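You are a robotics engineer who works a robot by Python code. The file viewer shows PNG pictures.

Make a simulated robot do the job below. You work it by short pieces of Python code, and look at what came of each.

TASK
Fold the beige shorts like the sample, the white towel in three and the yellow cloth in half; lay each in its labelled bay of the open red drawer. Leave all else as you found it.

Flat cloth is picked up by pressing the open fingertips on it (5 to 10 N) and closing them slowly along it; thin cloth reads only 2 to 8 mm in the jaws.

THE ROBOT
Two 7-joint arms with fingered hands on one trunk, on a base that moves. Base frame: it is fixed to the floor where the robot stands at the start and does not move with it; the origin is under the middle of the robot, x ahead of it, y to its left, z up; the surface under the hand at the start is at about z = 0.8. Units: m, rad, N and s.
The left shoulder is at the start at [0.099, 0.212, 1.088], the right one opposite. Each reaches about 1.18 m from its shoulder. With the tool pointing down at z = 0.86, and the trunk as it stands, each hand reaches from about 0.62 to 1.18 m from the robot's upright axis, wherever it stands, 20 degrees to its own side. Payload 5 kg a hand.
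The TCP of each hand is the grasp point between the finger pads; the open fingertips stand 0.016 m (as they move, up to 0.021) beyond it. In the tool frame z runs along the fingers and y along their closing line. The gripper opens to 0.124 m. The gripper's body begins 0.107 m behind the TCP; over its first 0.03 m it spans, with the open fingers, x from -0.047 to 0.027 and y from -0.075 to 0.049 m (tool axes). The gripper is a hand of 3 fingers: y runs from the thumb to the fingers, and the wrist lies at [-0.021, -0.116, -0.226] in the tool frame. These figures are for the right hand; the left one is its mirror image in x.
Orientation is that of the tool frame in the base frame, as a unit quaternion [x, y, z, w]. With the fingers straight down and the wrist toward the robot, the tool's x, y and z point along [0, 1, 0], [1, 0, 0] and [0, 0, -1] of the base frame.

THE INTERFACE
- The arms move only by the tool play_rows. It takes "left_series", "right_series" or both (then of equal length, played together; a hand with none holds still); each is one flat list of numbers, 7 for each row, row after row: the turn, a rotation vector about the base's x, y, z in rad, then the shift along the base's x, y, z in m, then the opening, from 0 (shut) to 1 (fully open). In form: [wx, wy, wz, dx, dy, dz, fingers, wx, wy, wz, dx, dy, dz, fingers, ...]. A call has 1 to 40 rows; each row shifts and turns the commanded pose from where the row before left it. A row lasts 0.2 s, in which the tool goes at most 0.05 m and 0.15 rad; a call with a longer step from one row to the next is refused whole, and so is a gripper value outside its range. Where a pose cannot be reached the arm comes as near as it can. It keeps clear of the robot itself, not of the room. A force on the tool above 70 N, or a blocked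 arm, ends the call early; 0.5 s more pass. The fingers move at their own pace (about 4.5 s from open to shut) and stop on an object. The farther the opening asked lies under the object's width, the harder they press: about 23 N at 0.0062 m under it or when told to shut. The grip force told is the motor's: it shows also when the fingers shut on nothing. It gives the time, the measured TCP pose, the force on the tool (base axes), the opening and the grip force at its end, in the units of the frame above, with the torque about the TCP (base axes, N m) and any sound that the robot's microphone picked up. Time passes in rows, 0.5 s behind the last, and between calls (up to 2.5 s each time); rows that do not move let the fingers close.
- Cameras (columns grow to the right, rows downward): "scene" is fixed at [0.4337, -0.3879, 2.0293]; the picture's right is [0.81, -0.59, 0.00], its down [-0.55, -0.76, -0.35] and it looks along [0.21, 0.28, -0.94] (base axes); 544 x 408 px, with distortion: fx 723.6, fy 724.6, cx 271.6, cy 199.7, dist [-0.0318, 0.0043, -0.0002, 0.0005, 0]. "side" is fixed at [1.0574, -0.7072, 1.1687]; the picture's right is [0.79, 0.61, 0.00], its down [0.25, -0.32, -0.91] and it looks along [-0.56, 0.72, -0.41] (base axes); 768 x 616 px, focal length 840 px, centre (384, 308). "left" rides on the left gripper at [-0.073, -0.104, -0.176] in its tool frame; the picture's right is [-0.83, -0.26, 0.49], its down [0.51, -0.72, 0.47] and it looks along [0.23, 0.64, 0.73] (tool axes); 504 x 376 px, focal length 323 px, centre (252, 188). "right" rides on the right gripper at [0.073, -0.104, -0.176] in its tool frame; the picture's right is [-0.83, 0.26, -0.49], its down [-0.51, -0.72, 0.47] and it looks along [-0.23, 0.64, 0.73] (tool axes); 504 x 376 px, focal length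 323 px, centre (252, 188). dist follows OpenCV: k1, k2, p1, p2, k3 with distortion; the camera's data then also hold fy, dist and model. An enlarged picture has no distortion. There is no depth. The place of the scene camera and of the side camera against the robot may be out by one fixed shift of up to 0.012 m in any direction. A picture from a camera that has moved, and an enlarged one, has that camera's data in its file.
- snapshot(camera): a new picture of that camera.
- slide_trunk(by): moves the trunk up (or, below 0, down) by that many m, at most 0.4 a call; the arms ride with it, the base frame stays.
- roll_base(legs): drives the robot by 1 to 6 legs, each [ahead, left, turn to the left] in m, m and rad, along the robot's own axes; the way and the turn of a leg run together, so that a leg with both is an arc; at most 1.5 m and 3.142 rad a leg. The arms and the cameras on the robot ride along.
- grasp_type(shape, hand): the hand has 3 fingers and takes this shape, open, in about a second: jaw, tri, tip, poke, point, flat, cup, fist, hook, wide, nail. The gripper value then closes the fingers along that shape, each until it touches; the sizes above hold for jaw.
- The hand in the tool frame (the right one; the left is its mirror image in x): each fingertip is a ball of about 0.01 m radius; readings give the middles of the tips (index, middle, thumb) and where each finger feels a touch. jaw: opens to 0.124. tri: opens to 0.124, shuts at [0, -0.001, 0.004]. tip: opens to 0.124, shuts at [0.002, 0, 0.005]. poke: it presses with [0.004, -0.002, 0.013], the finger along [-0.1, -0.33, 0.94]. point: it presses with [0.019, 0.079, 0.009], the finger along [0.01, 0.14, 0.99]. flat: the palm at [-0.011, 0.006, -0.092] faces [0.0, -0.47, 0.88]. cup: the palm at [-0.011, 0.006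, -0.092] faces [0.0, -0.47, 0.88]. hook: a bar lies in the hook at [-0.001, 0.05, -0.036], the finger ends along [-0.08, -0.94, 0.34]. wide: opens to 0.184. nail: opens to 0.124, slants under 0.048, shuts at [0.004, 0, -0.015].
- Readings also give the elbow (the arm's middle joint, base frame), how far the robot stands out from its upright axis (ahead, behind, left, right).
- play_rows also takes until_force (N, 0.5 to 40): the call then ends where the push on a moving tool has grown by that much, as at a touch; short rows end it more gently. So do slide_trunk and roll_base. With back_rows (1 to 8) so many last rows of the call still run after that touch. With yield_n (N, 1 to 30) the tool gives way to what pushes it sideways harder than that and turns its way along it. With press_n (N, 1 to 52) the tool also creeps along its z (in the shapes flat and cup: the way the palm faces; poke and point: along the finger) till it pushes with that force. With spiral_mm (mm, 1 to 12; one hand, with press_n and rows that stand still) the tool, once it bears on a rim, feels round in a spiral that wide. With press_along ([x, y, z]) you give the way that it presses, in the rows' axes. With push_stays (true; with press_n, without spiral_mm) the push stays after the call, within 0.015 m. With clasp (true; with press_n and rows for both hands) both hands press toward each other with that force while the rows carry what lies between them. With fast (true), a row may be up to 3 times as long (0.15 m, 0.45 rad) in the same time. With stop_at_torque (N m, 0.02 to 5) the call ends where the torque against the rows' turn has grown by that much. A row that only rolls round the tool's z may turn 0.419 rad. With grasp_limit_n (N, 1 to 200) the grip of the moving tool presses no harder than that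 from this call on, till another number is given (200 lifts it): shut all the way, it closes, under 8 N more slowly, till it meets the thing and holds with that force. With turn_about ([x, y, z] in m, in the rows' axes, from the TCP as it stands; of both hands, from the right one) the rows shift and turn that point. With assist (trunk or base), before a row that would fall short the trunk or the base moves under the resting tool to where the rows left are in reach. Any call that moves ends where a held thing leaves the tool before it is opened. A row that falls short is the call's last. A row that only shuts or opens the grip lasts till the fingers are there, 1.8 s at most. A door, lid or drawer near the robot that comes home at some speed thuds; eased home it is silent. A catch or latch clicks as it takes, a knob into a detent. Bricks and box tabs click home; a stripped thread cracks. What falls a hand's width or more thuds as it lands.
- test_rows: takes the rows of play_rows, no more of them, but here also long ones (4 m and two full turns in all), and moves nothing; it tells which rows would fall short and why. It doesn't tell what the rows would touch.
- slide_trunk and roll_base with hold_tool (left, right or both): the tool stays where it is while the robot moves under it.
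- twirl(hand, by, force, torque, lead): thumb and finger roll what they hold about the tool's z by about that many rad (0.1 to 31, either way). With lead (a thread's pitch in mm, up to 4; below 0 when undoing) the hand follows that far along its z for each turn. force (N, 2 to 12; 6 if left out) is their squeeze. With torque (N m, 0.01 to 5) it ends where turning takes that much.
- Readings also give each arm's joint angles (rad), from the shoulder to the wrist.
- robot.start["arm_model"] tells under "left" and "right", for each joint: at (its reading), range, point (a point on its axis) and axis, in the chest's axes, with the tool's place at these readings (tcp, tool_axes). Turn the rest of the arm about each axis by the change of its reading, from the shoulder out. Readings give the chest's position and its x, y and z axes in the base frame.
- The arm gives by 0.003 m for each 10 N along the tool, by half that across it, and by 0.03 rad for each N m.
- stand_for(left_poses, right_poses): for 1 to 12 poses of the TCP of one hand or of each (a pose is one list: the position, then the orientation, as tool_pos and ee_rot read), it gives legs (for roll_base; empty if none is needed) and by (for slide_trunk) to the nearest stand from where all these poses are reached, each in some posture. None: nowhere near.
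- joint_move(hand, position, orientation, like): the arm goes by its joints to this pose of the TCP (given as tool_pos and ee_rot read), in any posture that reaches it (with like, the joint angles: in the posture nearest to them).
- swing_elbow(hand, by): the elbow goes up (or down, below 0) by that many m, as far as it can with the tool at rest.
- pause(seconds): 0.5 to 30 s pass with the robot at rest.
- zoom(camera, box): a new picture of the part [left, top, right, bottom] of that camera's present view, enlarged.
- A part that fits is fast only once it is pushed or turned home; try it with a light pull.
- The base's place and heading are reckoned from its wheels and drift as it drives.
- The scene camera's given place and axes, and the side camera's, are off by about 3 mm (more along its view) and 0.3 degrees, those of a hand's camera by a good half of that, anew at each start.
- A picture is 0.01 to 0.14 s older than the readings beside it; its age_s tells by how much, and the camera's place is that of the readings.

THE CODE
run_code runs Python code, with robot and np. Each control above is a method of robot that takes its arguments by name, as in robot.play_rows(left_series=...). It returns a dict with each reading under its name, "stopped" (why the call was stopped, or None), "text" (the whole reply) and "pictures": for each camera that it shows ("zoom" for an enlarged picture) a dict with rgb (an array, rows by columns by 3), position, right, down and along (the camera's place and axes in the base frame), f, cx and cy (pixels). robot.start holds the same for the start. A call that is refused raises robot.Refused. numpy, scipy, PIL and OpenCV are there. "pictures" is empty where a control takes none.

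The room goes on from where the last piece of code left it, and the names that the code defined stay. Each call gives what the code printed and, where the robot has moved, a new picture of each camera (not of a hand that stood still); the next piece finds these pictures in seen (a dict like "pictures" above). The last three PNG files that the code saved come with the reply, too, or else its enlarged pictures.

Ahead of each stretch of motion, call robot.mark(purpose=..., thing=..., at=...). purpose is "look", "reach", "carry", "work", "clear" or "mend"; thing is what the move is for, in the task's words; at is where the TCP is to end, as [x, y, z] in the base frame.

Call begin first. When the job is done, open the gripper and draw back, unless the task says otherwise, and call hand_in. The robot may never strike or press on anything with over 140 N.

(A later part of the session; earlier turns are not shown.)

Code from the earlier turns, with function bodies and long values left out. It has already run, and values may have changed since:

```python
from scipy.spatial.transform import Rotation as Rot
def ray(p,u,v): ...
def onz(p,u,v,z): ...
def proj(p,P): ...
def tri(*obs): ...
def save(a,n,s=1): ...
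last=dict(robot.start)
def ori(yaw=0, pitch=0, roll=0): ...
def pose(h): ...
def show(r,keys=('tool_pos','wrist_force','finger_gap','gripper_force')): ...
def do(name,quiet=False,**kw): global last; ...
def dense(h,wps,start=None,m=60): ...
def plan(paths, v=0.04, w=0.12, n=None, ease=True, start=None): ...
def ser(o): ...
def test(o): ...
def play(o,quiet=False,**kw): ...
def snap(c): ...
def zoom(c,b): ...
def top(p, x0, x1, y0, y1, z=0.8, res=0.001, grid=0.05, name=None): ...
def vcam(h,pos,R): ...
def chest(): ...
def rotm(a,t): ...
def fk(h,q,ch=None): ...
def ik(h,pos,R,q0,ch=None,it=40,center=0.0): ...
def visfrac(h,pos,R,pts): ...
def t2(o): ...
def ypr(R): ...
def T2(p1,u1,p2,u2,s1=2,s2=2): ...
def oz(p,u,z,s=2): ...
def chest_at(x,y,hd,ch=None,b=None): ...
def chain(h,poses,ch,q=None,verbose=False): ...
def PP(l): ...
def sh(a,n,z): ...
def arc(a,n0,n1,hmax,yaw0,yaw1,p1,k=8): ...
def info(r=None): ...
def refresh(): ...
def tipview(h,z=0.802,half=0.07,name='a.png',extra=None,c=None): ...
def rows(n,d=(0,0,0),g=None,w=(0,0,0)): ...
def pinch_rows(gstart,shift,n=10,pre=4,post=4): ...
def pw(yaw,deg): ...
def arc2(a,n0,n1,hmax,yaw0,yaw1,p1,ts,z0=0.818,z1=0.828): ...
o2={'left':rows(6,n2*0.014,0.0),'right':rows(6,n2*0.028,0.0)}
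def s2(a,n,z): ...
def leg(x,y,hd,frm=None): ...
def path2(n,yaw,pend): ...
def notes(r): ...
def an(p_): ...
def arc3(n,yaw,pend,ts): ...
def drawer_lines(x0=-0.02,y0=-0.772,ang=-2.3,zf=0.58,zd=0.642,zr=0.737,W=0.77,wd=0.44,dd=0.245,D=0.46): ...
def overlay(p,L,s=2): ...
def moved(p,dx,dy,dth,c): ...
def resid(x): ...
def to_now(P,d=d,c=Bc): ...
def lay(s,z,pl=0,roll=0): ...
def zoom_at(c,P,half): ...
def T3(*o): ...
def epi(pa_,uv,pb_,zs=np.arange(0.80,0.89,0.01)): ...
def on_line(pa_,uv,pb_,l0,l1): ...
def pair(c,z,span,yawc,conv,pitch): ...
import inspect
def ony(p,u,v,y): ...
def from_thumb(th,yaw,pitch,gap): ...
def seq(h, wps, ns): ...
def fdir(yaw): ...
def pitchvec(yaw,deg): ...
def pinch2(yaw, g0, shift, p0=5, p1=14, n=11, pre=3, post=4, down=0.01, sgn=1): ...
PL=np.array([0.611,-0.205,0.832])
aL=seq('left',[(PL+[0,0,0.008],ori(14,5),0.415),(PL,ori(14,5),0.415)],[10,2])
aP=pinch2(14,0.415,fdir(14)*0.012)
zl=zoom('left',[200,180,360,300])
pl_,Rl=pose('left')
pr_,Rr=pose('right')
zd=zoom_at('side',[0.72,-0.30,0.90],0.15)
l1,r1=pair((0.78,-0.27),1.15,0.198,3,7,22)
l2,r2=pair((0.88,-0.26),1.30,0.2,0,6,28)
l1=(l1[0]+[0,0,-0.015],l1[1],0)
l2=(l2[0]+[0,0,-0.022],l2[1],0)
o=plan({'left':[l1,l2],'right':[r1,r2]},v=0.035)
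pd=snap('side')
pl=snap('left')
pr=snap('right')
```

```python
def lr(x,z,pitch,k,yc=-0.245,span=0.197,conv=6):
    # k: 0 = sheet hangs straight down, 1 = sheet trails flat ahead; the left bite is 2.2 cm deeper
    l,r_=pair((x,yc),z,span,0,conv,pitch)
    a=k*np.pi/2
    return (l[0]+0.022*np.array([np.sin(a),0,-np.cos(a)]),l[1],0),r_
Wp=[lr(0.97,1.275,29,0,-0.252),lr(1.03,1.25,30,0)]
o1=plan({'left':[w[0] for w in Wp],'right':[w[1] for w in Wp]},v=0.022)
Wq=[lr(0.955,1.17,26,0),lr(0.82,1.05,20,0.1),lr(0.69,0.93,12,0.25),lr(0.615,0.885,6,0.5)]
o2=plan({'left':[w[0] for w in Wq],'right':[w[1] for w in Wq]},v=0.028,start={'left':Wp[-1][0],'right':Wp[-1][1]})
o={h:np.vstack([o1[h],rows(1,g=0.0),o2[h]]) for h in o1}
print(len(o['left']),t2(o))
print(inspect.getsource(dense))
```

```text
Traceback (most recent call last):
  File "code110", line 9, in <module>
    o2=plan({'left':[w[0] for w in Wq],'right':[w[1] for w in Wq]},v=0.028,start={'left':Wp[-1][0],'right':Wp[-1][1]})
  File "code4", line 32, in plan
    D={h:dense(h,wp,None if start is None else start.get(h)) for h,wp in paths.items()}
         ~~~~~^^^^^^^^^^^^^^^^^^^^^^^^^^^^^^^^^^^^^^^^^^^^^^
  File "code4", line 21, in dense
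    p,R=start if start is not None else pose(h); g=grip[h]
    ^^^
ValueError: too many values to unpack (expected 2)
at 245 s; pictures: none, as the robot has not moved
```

```python
o2=plan({'left':[w[0] for w in Wq],'right':[w[1] for w in Wq]},v=0.028,start={'left':Wp[-1][0][:2],'right':Wp[-1][1][:2]})
o={h:np.vstack([o1[h],rows(1,g=0.0),o2[h]]) for h in o1}
txt=t2(o); print(len(o['left']),txt)
assert 'every row is in reach' in txt
robot.mark(purpose='work',thing='white towel',at=list(Wq[-1][1][0]))
r=play(o)
info()
pd=snap('side'); ps=snap('scene')
pl=snap('left'); pr=snap('right')
top(ps,0.5,1.08,-0.48,-0.02,z=0.804,res=0.0006,name='a.png')
save(np.hstack([pl['rgb'],pr['rgb']]),'c.png',1.5)
```

```text
32 every row is in reach
t 253.1 stopped: None
  left tool_pos=[0.6304, -0.1465, 0.8697] wrist_force=[0.5, -0.2, 0.5] finger_gap=0.0093 gripper_force=22.8
  right tool_pos=[0.6147, -0.3438, 0.8845] wrist_force=[0.5, 0.1, -0.3] finger_gap=0.0055 gripper_force=22.8
left q [2.192, 0.86, -1.585, 2.389, 0.808, -1.464, 1.468] elbow [0.4411, 0.329, 1.0871] ypr [-6.2  6.   0.2] tips [[0.6459, -0.1575, 0.8665], [0.6447, -0.1318, 0.8674], [0.6238, -0.1501, 0.868]]
right q [1.703, 0.899, -1.005, 2.449, 0.763, -1.67, 1.183] elbow [0.392, -0.7889, 0.954] ypr [ 5.8  6.2 -0.1] tips [[0.6246, -0.3348, 0.8813], [0.627, -0.3588, 0.8818], [0.6086, -0.344, 0.8817]]
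base [-0.0003, -0.2202, -0.004] chest [0.0849, -0.2217, 1.1012]
at 253 s; pictures: scene, right, left, side, a.png, c.png
```

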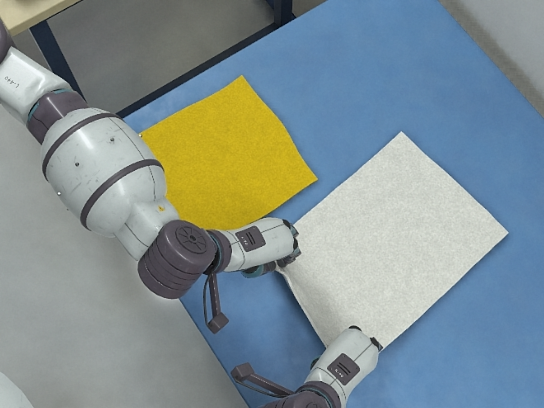

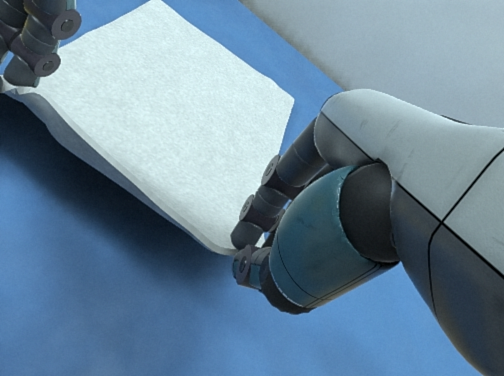

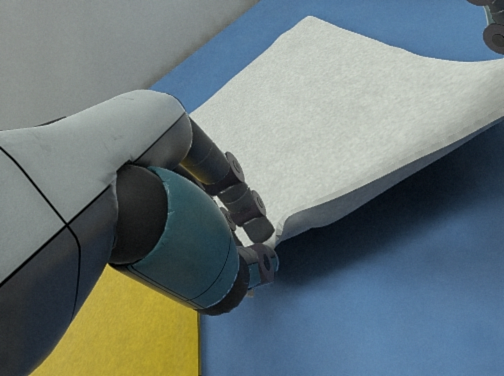

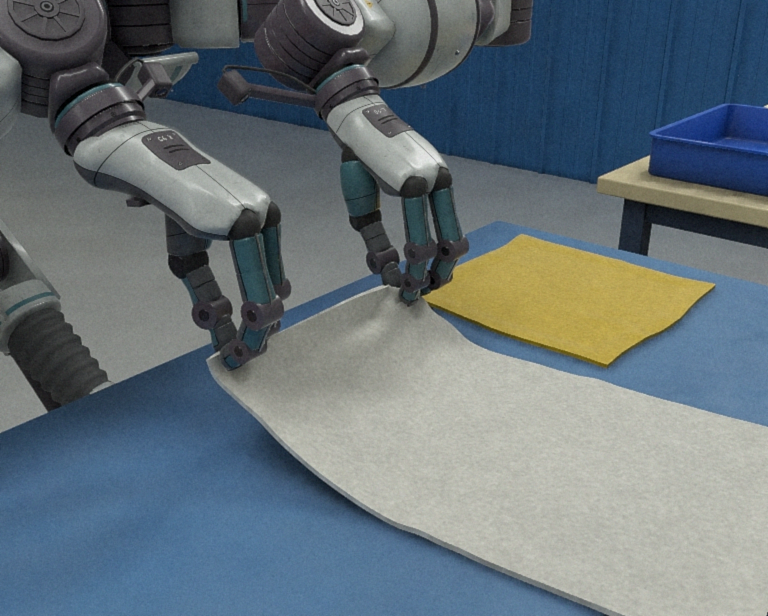

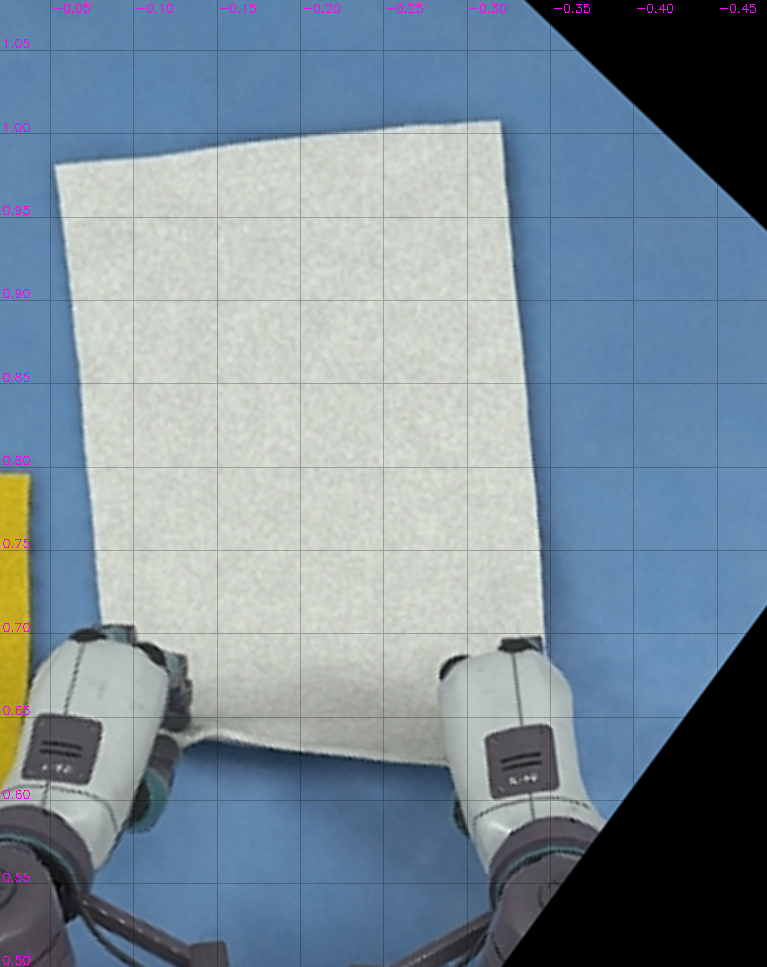

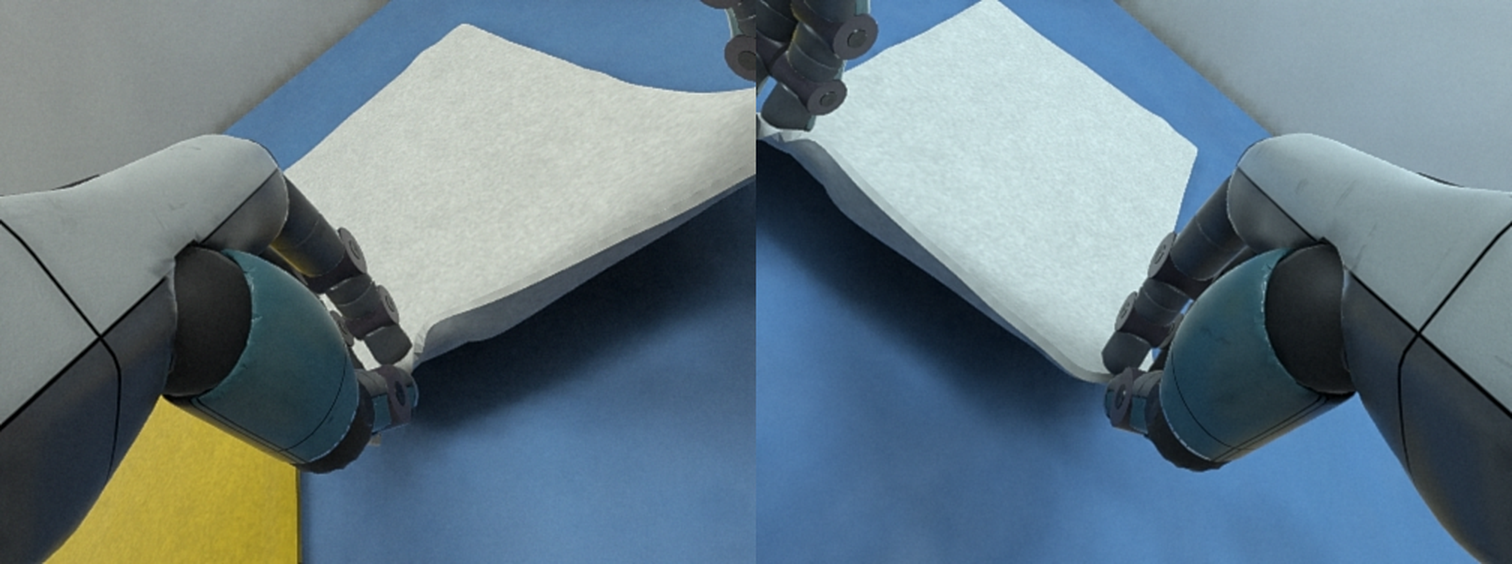

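```python
zC=zoom_at('scene',[0.98,-0.053,0.804],0.04); zD=zoom_at('scene',[1.0,-0.32,0.804],0.04)
def corner_print(p,uv,z=0.804): return onz(p,uv[0],uv[1],z).round(4)
print('scene C',corner_print(ps,(401,130.5)),'D',corner_print(ps,(508.5,233)))
print('left C',corner_print(pl,(309,15.5)),'right C',corner_print(pr,(157,-2)),'right D',corner_print(pr,(294,99)))
print('yellow near-right corner: scene',corner_print(ps,(317.5,179.5)),'side',corner_print(pd,(607.5,362)))
top(pr,0.55,1.08,-0.45,-0.02,z=0.804,res=0.0007,name='a.png')
top(pl,0.55,1.08,-0.45,-0.02,z=0.804,res=0.0007,name='b.png')
zd=zoom('side',[180,300,768,616]); save(zd['rgb'],'c.png',1.3)
```

```text
scene C [ 0.9814 -0.0511  0.804 ] D [ 1.007  -0.3198  0.804 ]
left C [ 1.0051 -0.3517  0.804 ] right C [ 0.9916 -0.0766  0.804 ] right D [ 1.0094 -0.3426  0.804 ]
yellow near-right corner: scene [ 0.7946 -0.0371  0.804 ] side [ 0.7955 -0.0336  0.804 ]
at 253 s; pictures: a.png, b.png, c.png
```

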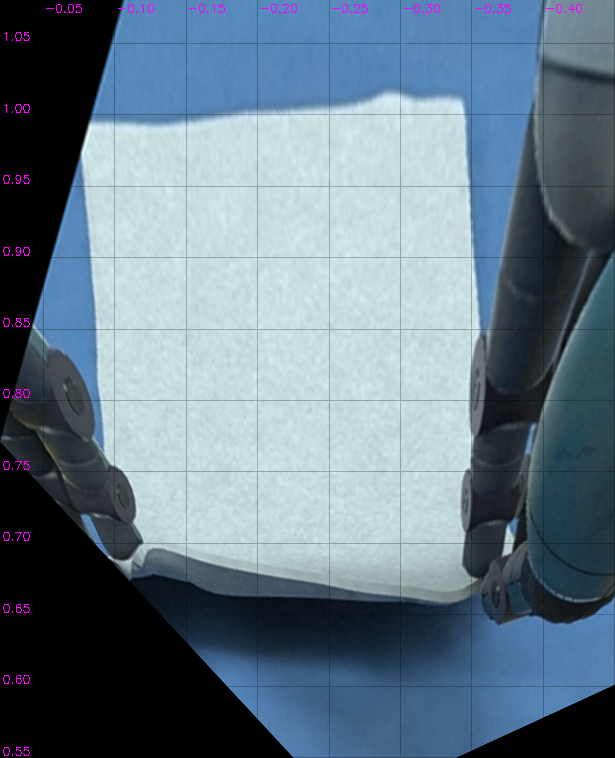

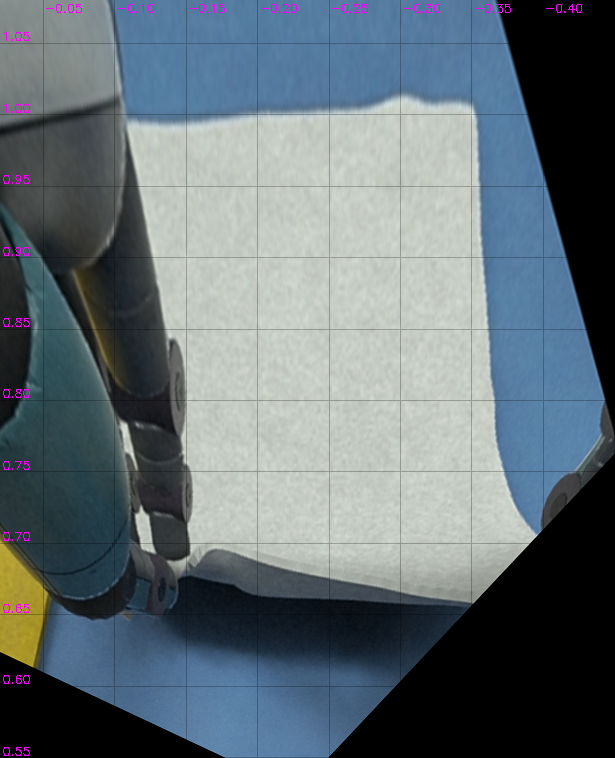

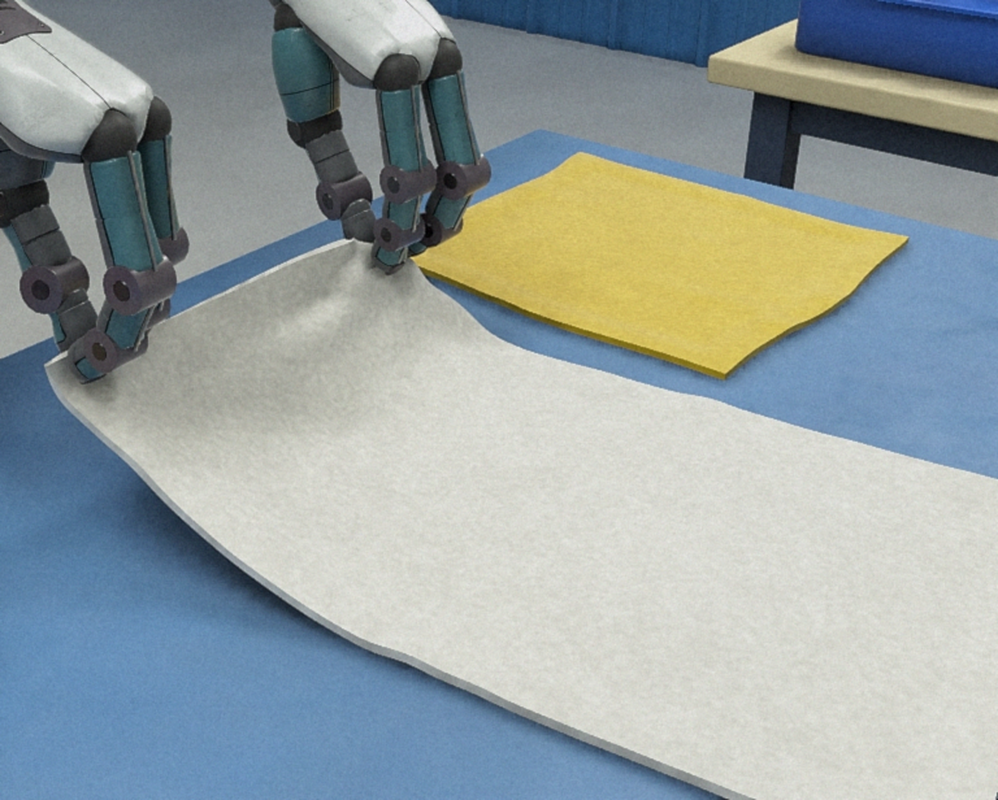

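```python
S2R=dict(c=np.array([0.6,-0.14]),t=np.array([0.005,-0.018]),a=np.radians(-1.25))
def s2r(P):
    P=np.array(P,float); d=P[:2]-S2R['c']; c,s=np.cos(S2R['a']),np.sin(S2R['a'])
    Q=P.copy(); Q[:2]=S2R['c']+S2R['t']+[c*d[0]-s*d[1],s*d[0]+c*d[1]]; return Q
def fixcam(p):
    q=dict(p); Rz=Rot.from_euler('z',S2R['a']); q['position']=s2r(p['position'])
    for k in ('right','down','along'): q[k]=Rz.apply(np.array(p[k],float))
    return q
zf=fixcam(zd)
def onplane(p,u,v,P0,n):
    o,d=ray(p,u,v); return o+d*((np.array(P0)-o)@n)/(d@n)
Dc=np.array([1.008,-0.347,0.804]); Cc=np.array([0.988,-0.078,0.804]); yawT=4.0
nT=np.array([-np.sin(np.radians(yawT)),np.cos(np.radians(yawT)),0])
for u in [(410,657),(560,725),(726,796)]: print(onz(zf,u[0]/1.3,u[1]/1.3,0.804).round(4))
pts=[onplane(zf,u/1.3,v/1.3,Dc,nT) for u,v in [(47,367),(62,400),(130,461),(180,513),(260,578),(350,636),(410,657),(726,796)]]
print(np.round(pts,4))
pts.append(np.array([Dc[0],Dc[1],pts[-1][2]])); Ltow=sum(np.linalg.norm(a-b) for a,b in zip(pts[:-1],pts[1:])); print('L',Ltow)
for h in ('left','right'):
    p_,_=pose(h); print(h,'along',(p_-Dc)@fdir(yawT),'across from right edge',(p_-Dc)@nT)
zl=zoom('left',[200,190,360,310]); save(zl['rgb'],'a.png',1.5)
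z2=zoom_at('side',[0.63,-0.125,0.865],0.05); save(z2['rgb'],'b.png',1.2)
```

```text
[ 0.8008 -0.3589  0.804 ]
[ 0.8668 -0.3577  0.804 ]
[ 0.93   -0.3547  0.804 ]
[[ 0.6197 -0.3742  0.882 ]
 [ 0.6269 -0.3737  0.8679]
 [ 0.6637 -0.3711  0.8494]
 [ 0.6898 -0.3693  0.8325]
 [ 0.7307 -0.3664  0.8155]
 [ 0.7747 -0.3633  0.8047]
 [ 0.8024 -0.3614  0.8064]
 [ 0.9293 -0.3525  0.8019]]
L 0.41206226640200255
left along -0.36269401239241256 across from right edge 0.22635163656287646
right along -0.39211872025120764 across from right edge 0.0306274260843959
at 253 s; pictures: a.png, b.png
```

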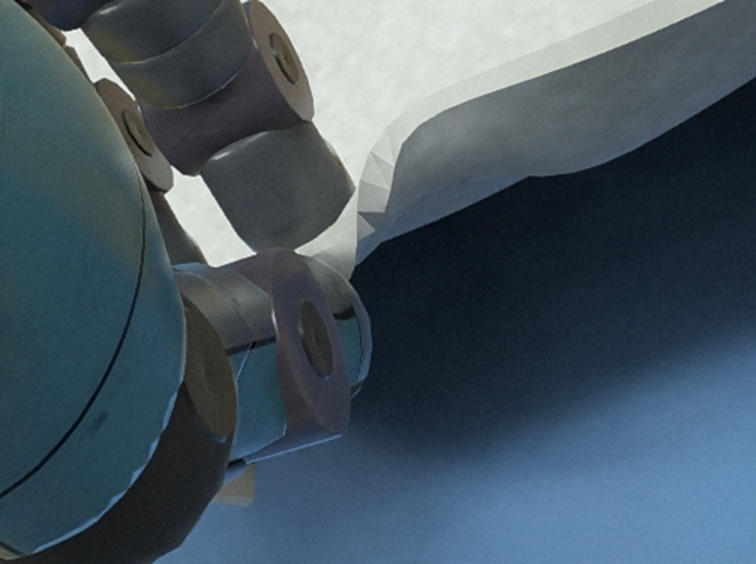

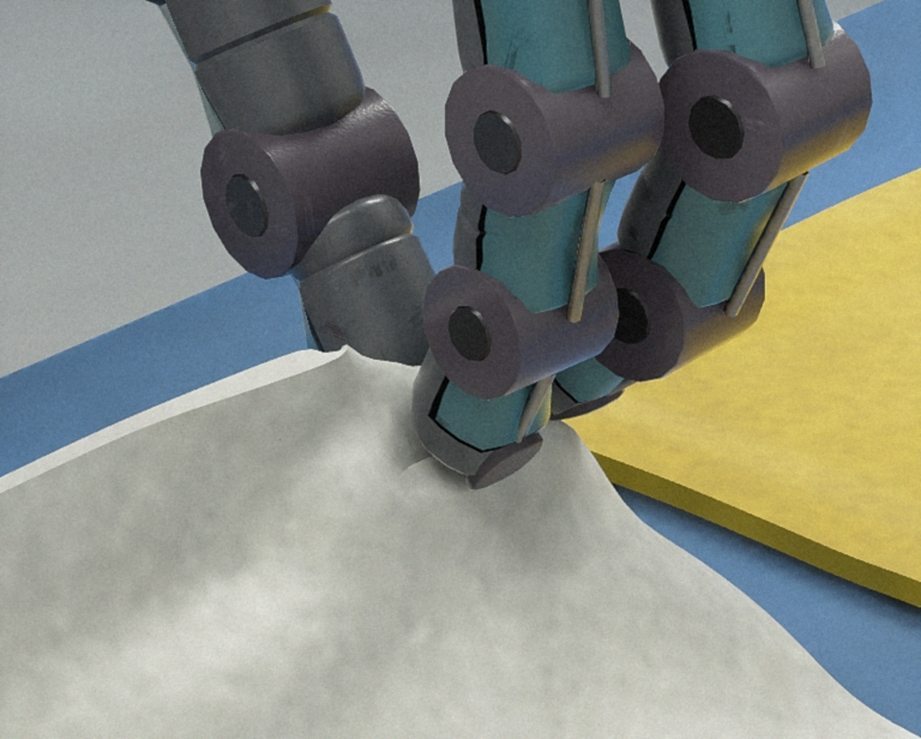

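```python
def TW(a,b,z): 
    P=Dc+a*fdir(yawT)+b*nT; P[2]=z; return P
WR=[(-0.33,0.905,2),(-0.27,0.905,-6),(-0.21,0.875,-14),(-0.172,0.832,-20)]
WL=[(-0.315,0.882,2),(-0.27,0.880,-6),(-0.23,0.860,-14),(-0.199,0.832,-20)]
o=plan({'right':[(TW(a,0.031,z),ori(10,p),0) for a,z,p in WR],'left':[(TW(a,0.225,z),ori(-2,p),0) for a,z,p in WL]},v=0.018)
txt=t2(o); print(len(o['left']),txt)
assert 'every row is in reach' in txt
robot.mark(purpose='work',thing='white towel',at=list(TW(-0.172,0.031,0.832)))
r=play(o)
info()
pd=fixcam(snap('side')); ps=fixcam(snap('scene'))
pl=snap('left'); pr=snap('right')
top(ps,0.62,1.08,-0.45,-0.02,z=0.806,res=0.0006,name='a.png')
zd=zoom('side',[330,250,768,616]); save(zd['rgb'],'b.png',1.3)
save(np.hstack([pl['rgb'],pr['rgb']]),'c.png',1.5)
```

```text
16 every row is in reach
t 257.0 stopped: None
  left tool_pos=[0.7942, -0.1371, 0.8319] wrist_force=[0.7, -0.6, 0.3] finger_gap=0.0074 gripper_force=22.7
  right tool_pos=[0.8346, -0.3273, 0.8325] wrist_force=[-0.3, 0.5, 0.2] finger_gap=0.0042 gripper_force=22.6
left q [2.185, 0.642, -1.567, 1.677, 1.304, -1.405, 1.019] elbow [0.5058, 0.247, 1.0851] ypr [ -2.2 -19.7  -0.1] tips [[0.8058, -0.1463, 0.8226], [0.8041, -0.1223, 0.8241], [0.7876, -0.1403, 0.8325]]
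right q [1.861, 0.548, -1.068, 1.536, 1.077, -1.637, 0.654] elbow [0.507, -0.656, 0.966] ypr [ 10.3 -20.3   0. ] tips [[0.8374, -0.317, 0.8273], [0.8448, -0.3418, 0.8261], [0.8296, -0.3279, 0.8327]]
base [-0.0004, -0.2202, -0.004] chest [0.0845, -0.2216, 1.102]
at 257 s; pictures: scene, right, left, side, a.png, b.png, c.png
```

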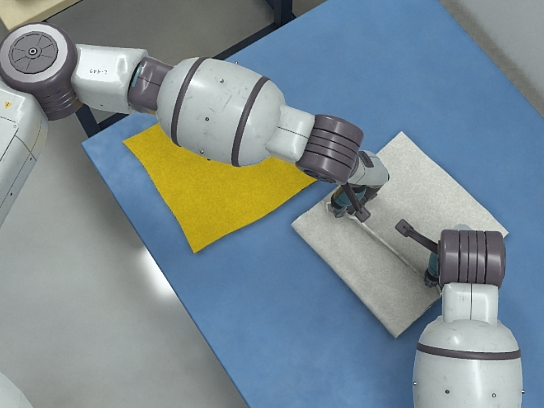

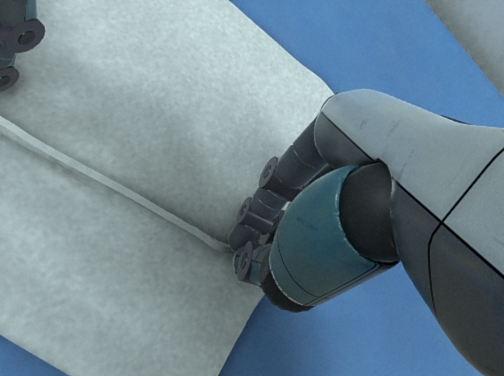

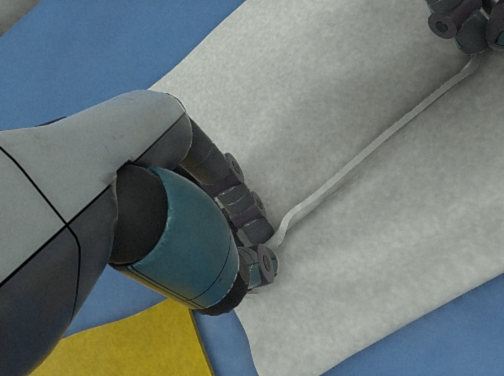

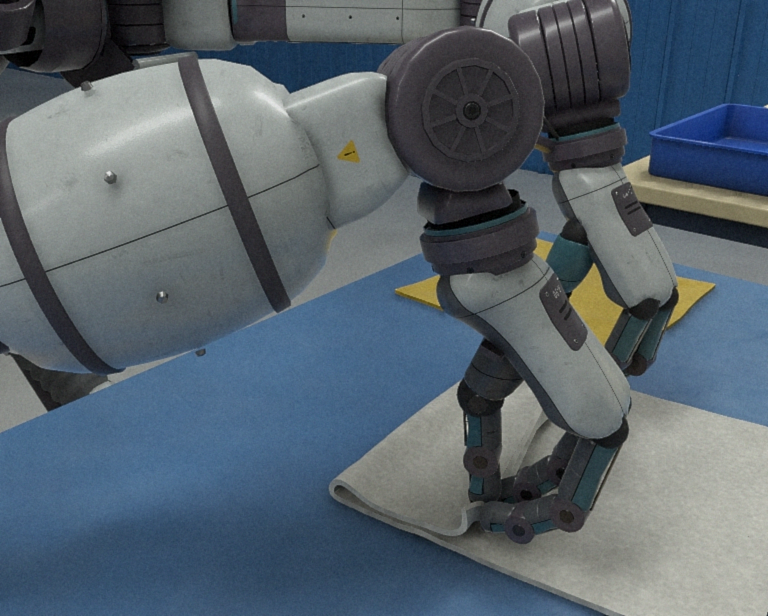

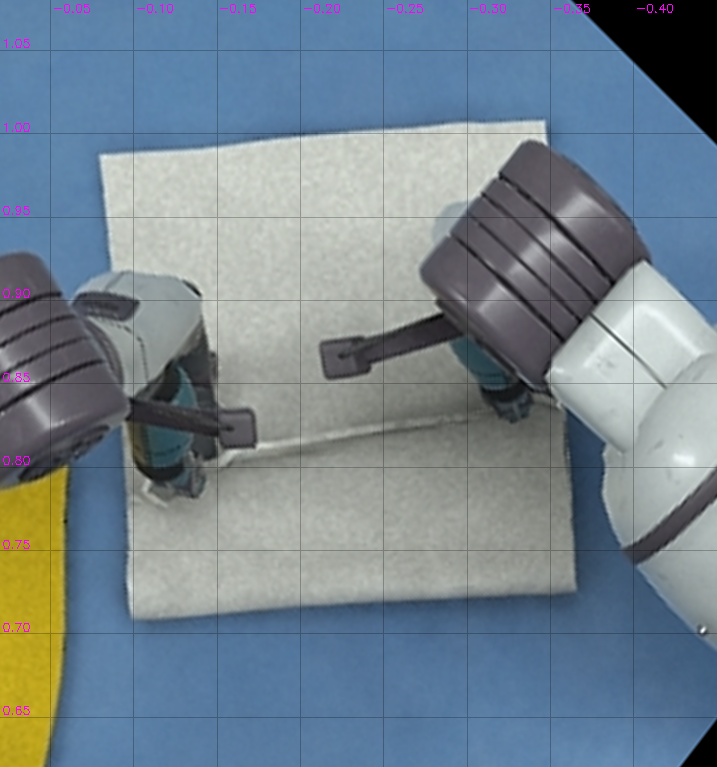

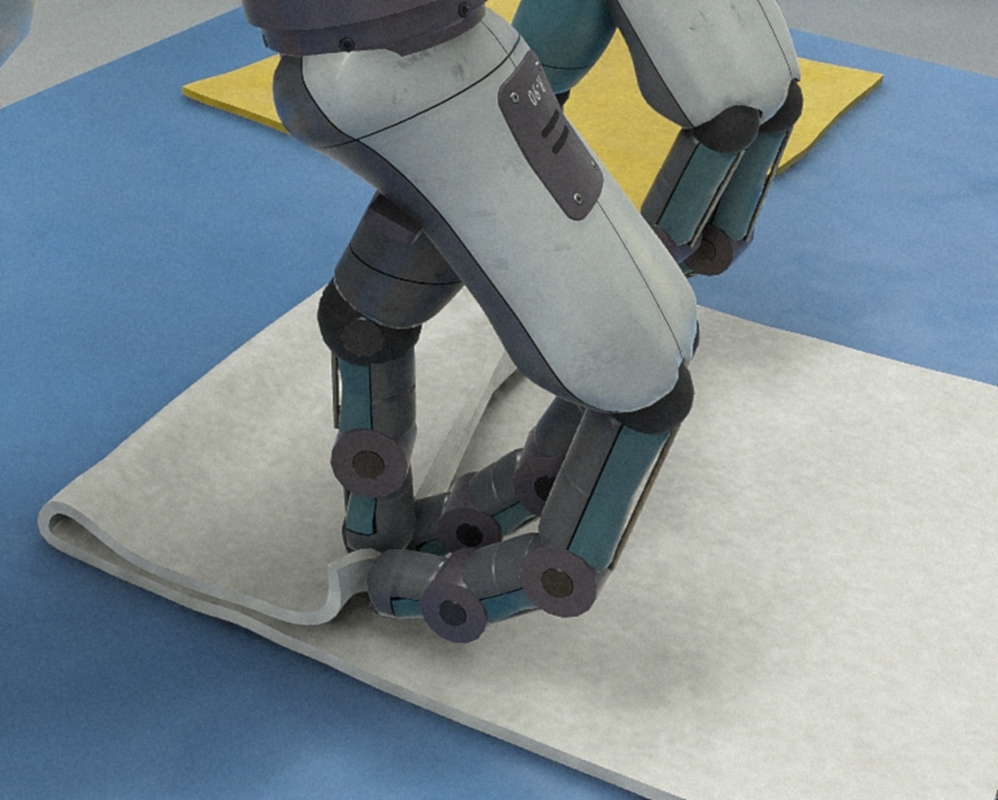

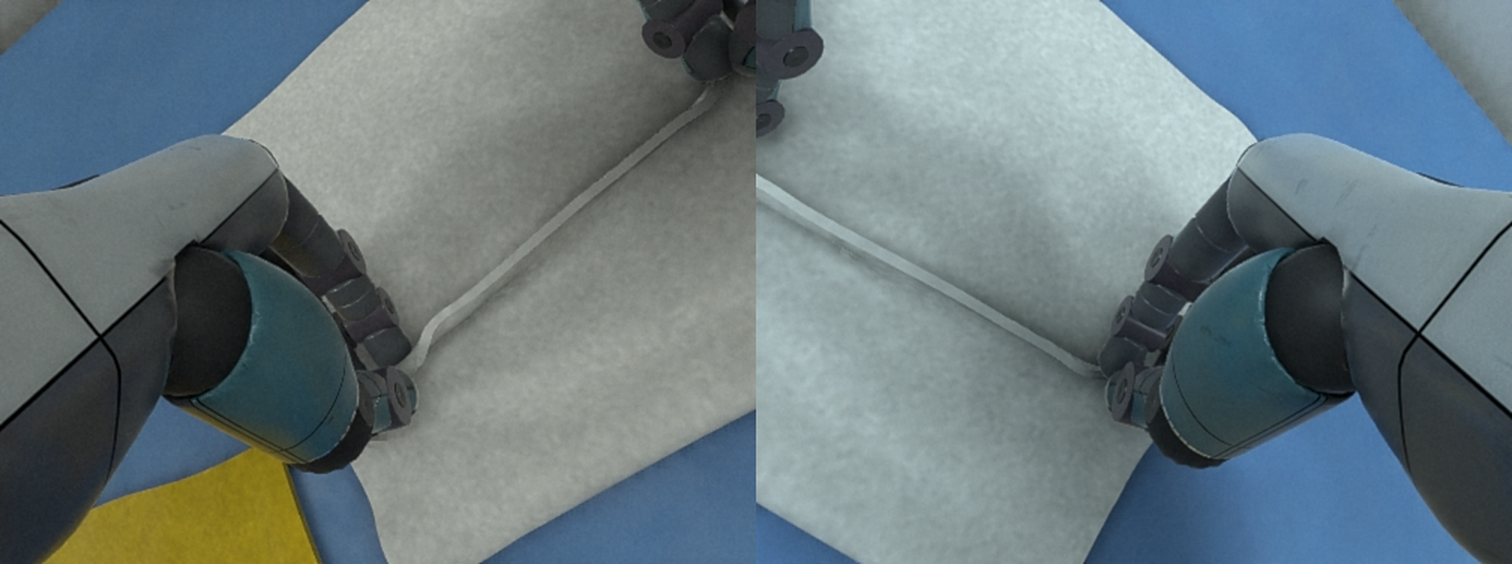

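```python
def thumb_of(h):
    p_,R=pose(h); return p_+R.apply(last[h+'_fingertips'][2])
tR=np.array([0.8296,-0.3279,0.8327]); tL=np.array([0.7876,-0.1403,0.8325])
aR=seq('right',[from_thumb(tR+[-0.004,0,-0.002],10,-6,0.012),from_thumb(tR+[-0.002,0,-0.004],10,2,0.036),from_thumb(tR+[-0.002,0,-0.004],10,2,0.036)],[3,5,1])
aL=seq('left',[from_thumb(tL+[-0.004,0,0.0],-2,-6,0.014),from_thumb(tL+[-0.002,0,0.0],-2,4,0.044),from_thumb(tL+[-0.002,0,0.0],-2,4,0.044)],[3,5,1])
print(t2({'right':aR,'left':aL}))
robot.mark(purpose='clear',thing='white towel',at=list(tR+[0.026,0.005,0]))
r=play({'right':aR,'left':aL})
info()
pd=fixcam(snap('side')); ps=fixcam(snap('scene'))
pl=snap('left'); pr=snap('right')
top(ps,0.62,1.08,-0.45,-0.02,z=0.806,res=0.0006,name='a.png')
zd=zoom('side',[330,250,768,616]); save(zd['rgb'],'b.png',1.3)
save(np.hstack([pl['rgb'],pr['rgb']]),'c.png',1.5)
```

```text
every row is in reach
t 259.3 stopped: None
  left tool_pos=[0.8175, -0.1406, 0.839] wrist_force=[0.5, -0.3, 0.6] finger_gap=0.0422 gripper_force=0.0
  right tool_pos=[0.8551, -0.3238, 0.8336] wrist_force=[0.2, 0.1, -0.1] finger_gap=0.0353 gripper_force=0.1
left q [2.162, 0.723, -1.593, 1.894, 0.86, -1.262, 1.262] elbow [0.484, 0.279, 1.0739] ypr [-1.9  3.7 -0.3] tips [[0.8495, -0.1503, 0.8362], [0.8506, -0.1254, 0.8356], [0.7851, -0.1402, 0.8323]]
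right q [1.773, 0.656, -1.061, 1.763, 0.798, -1.37, 0.785] elbow [0.4702, -0.7011, 0.94] ypr [9.8 1.9 0.2] tips [[0.8815, -0.3105, 0.8298], [0.8839, -0.3356, 0.8298], [0.8277, -0.3287, 0.8294]]
base [-0.0004, -0.2202, -0.004] chest [0.085, -0.2216, 1.1005]
at 259 s; pictures: scene, right, left, side, a.png, b.png, c.png
```

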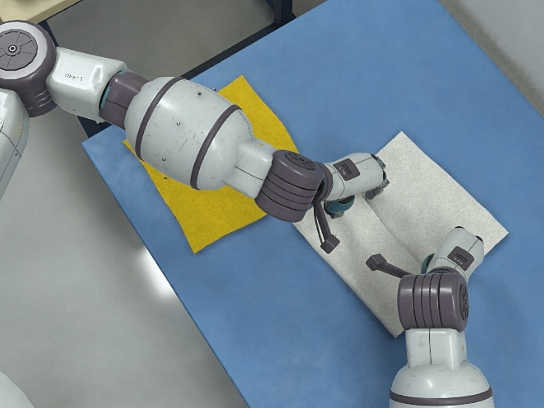

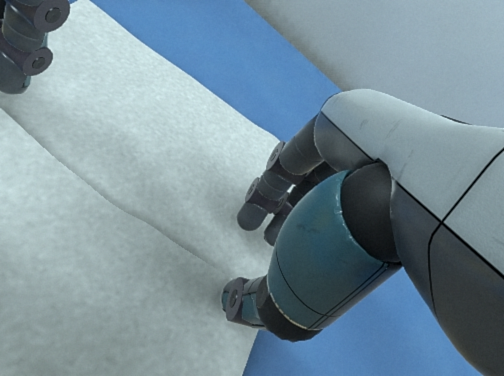

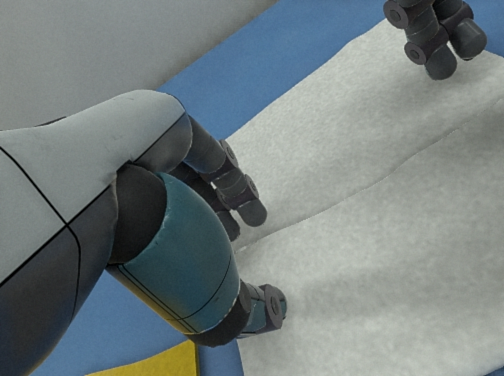

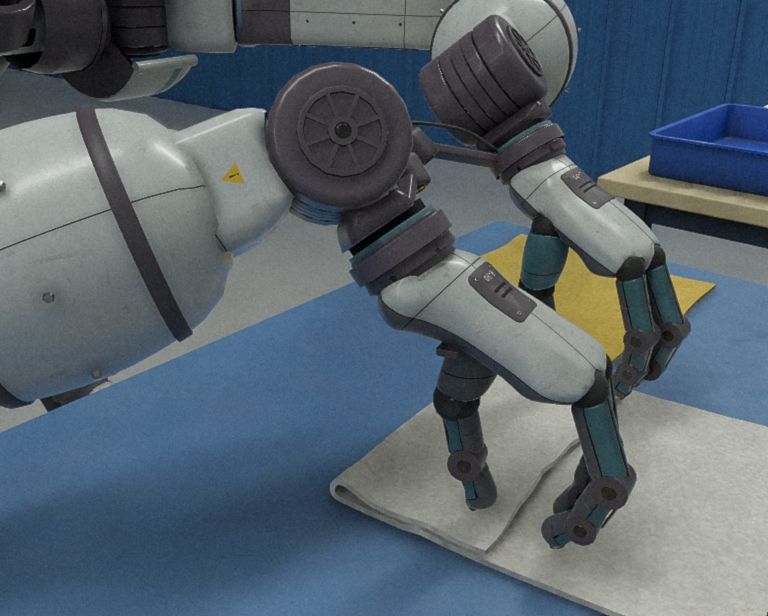

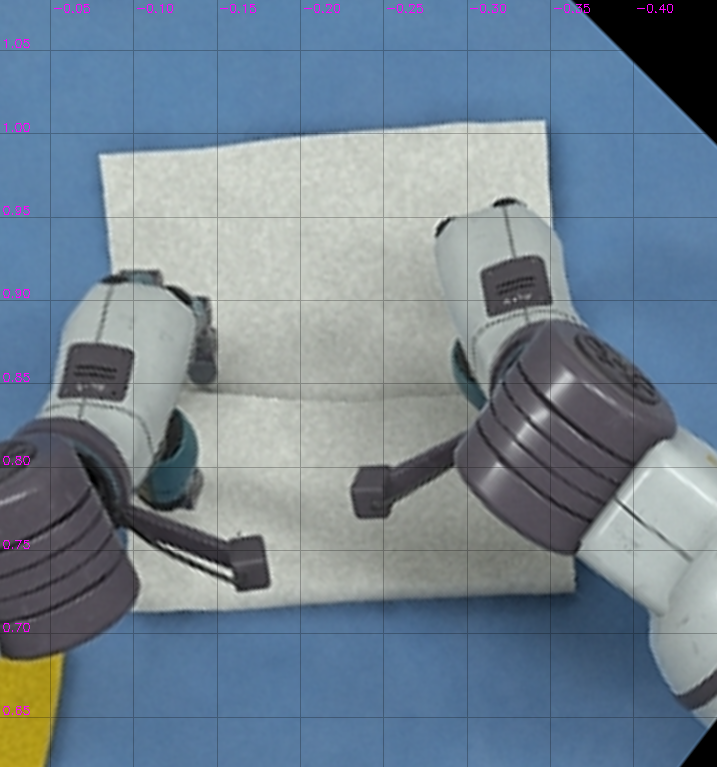

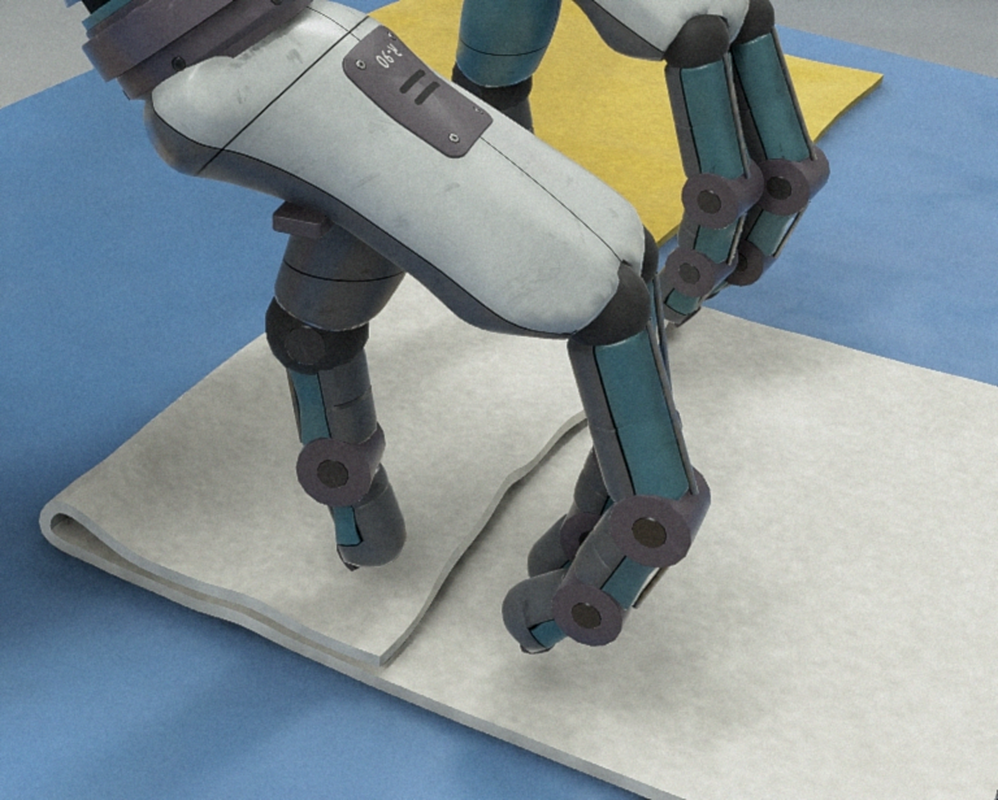

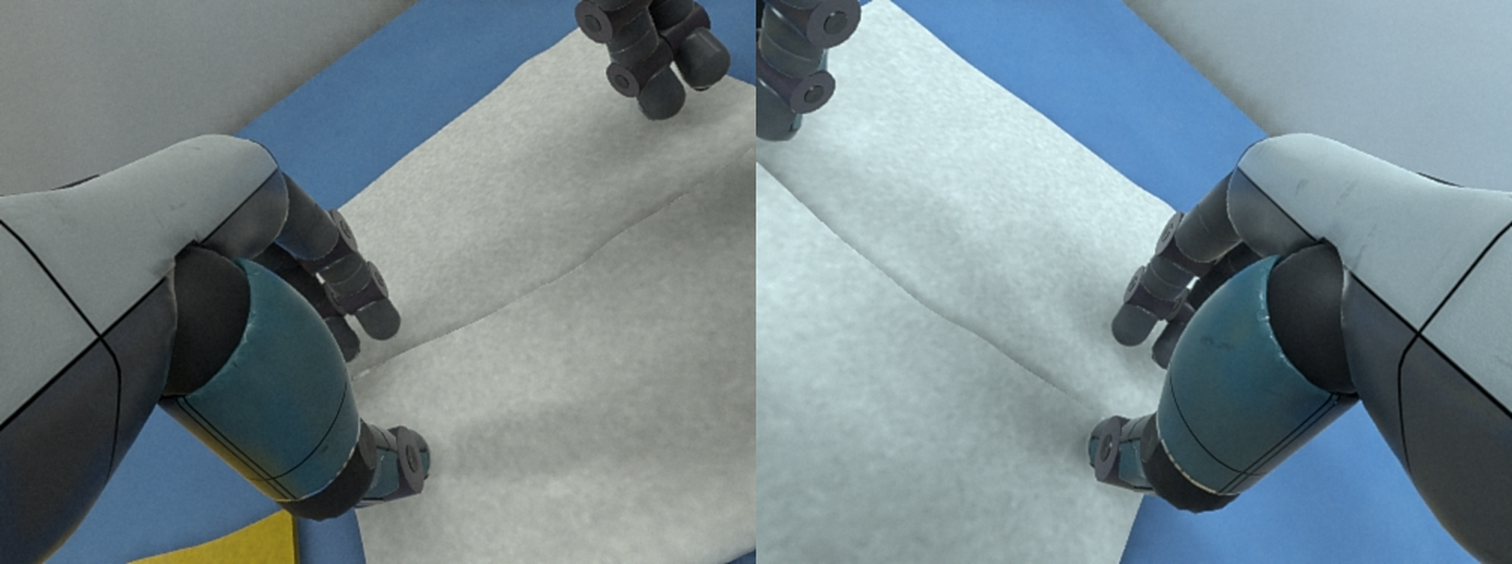

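```python
g=0.415
PRf=TW(-0.019,0.038,0.832); PLf=TW(-0.020,0.232,0.832)
o=plan({'right':[(pose('right')[0]+[0.03,0,0.018],ori(10,2),0.33),(PRf+[-0.02,0,0.015],ori(10,-1),g),(PRf,ori(10,-2),g)],
        'left':[(pose('left')[0]+[0.03,0,0.016],ori(-2,2),0.37),(PLf+[-0.02,0,0.015],ori(-2,-1),g),(PLf,ori(-2,-2),g)]},v=0.025)
print(len(o['left']),t2(o))
robot.mark(purpose='reach',thing='white towel',at=list(PRf))
r=play(o)
info()
ps=fixcam(snap('scene'))
top(ps,0.62,1.08,-0.45,-0.02,z=0.806,res=0.0006,name='a.png')
tipview('left',z=0.804,half=0.08,name='b.png'); tipview('right',z=0.804,half=0.08,name='c.png')
```

```text
9 every row is in reach
t 261.6 stopped: None
  left tool_pos=[0.9726, -0.1169, 0.8313] wrist_force=[0.7, 0.0, 0.3] finger_gap=0.0496 gripper_force=0.0
  right tool_pos=[0.987, -0.31, 0.832] wrist_force=[0.2, 0.0, 0.2] finger_gap=0.0509 gripper_force=0.1
left q [2.164, 0.531, -1.576, 1.333, 1.077, -1.117, 0.883] elbow [0.532, 0.1999, 1.0739] ypr [-2.1 -1.5  0.3] tips [[1.007, -0.1267, 0.8252], [1.0076, -0.1017, 0.8252], [0.9371, -0.1158, 0.8284]]
right q [1.892, 0.429, -1.079, 1.251, 0.873, -1.274, 0.539] elbow [0.5329, -0.6038, 0.9701] ypr [10.  -1.7  0.1] tips [[1.0201, -0.2951, 0.8268], [1.0251, -0.3191, 0.8259], [0.9513, -0.316, 0.8301]]
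base [-0.0004, -0.2202, -0.004] chest [0.0845, -0.222, 1.101]
at 262 s; pictures: scene, right, left, side, a.png, b.png, c.png
```

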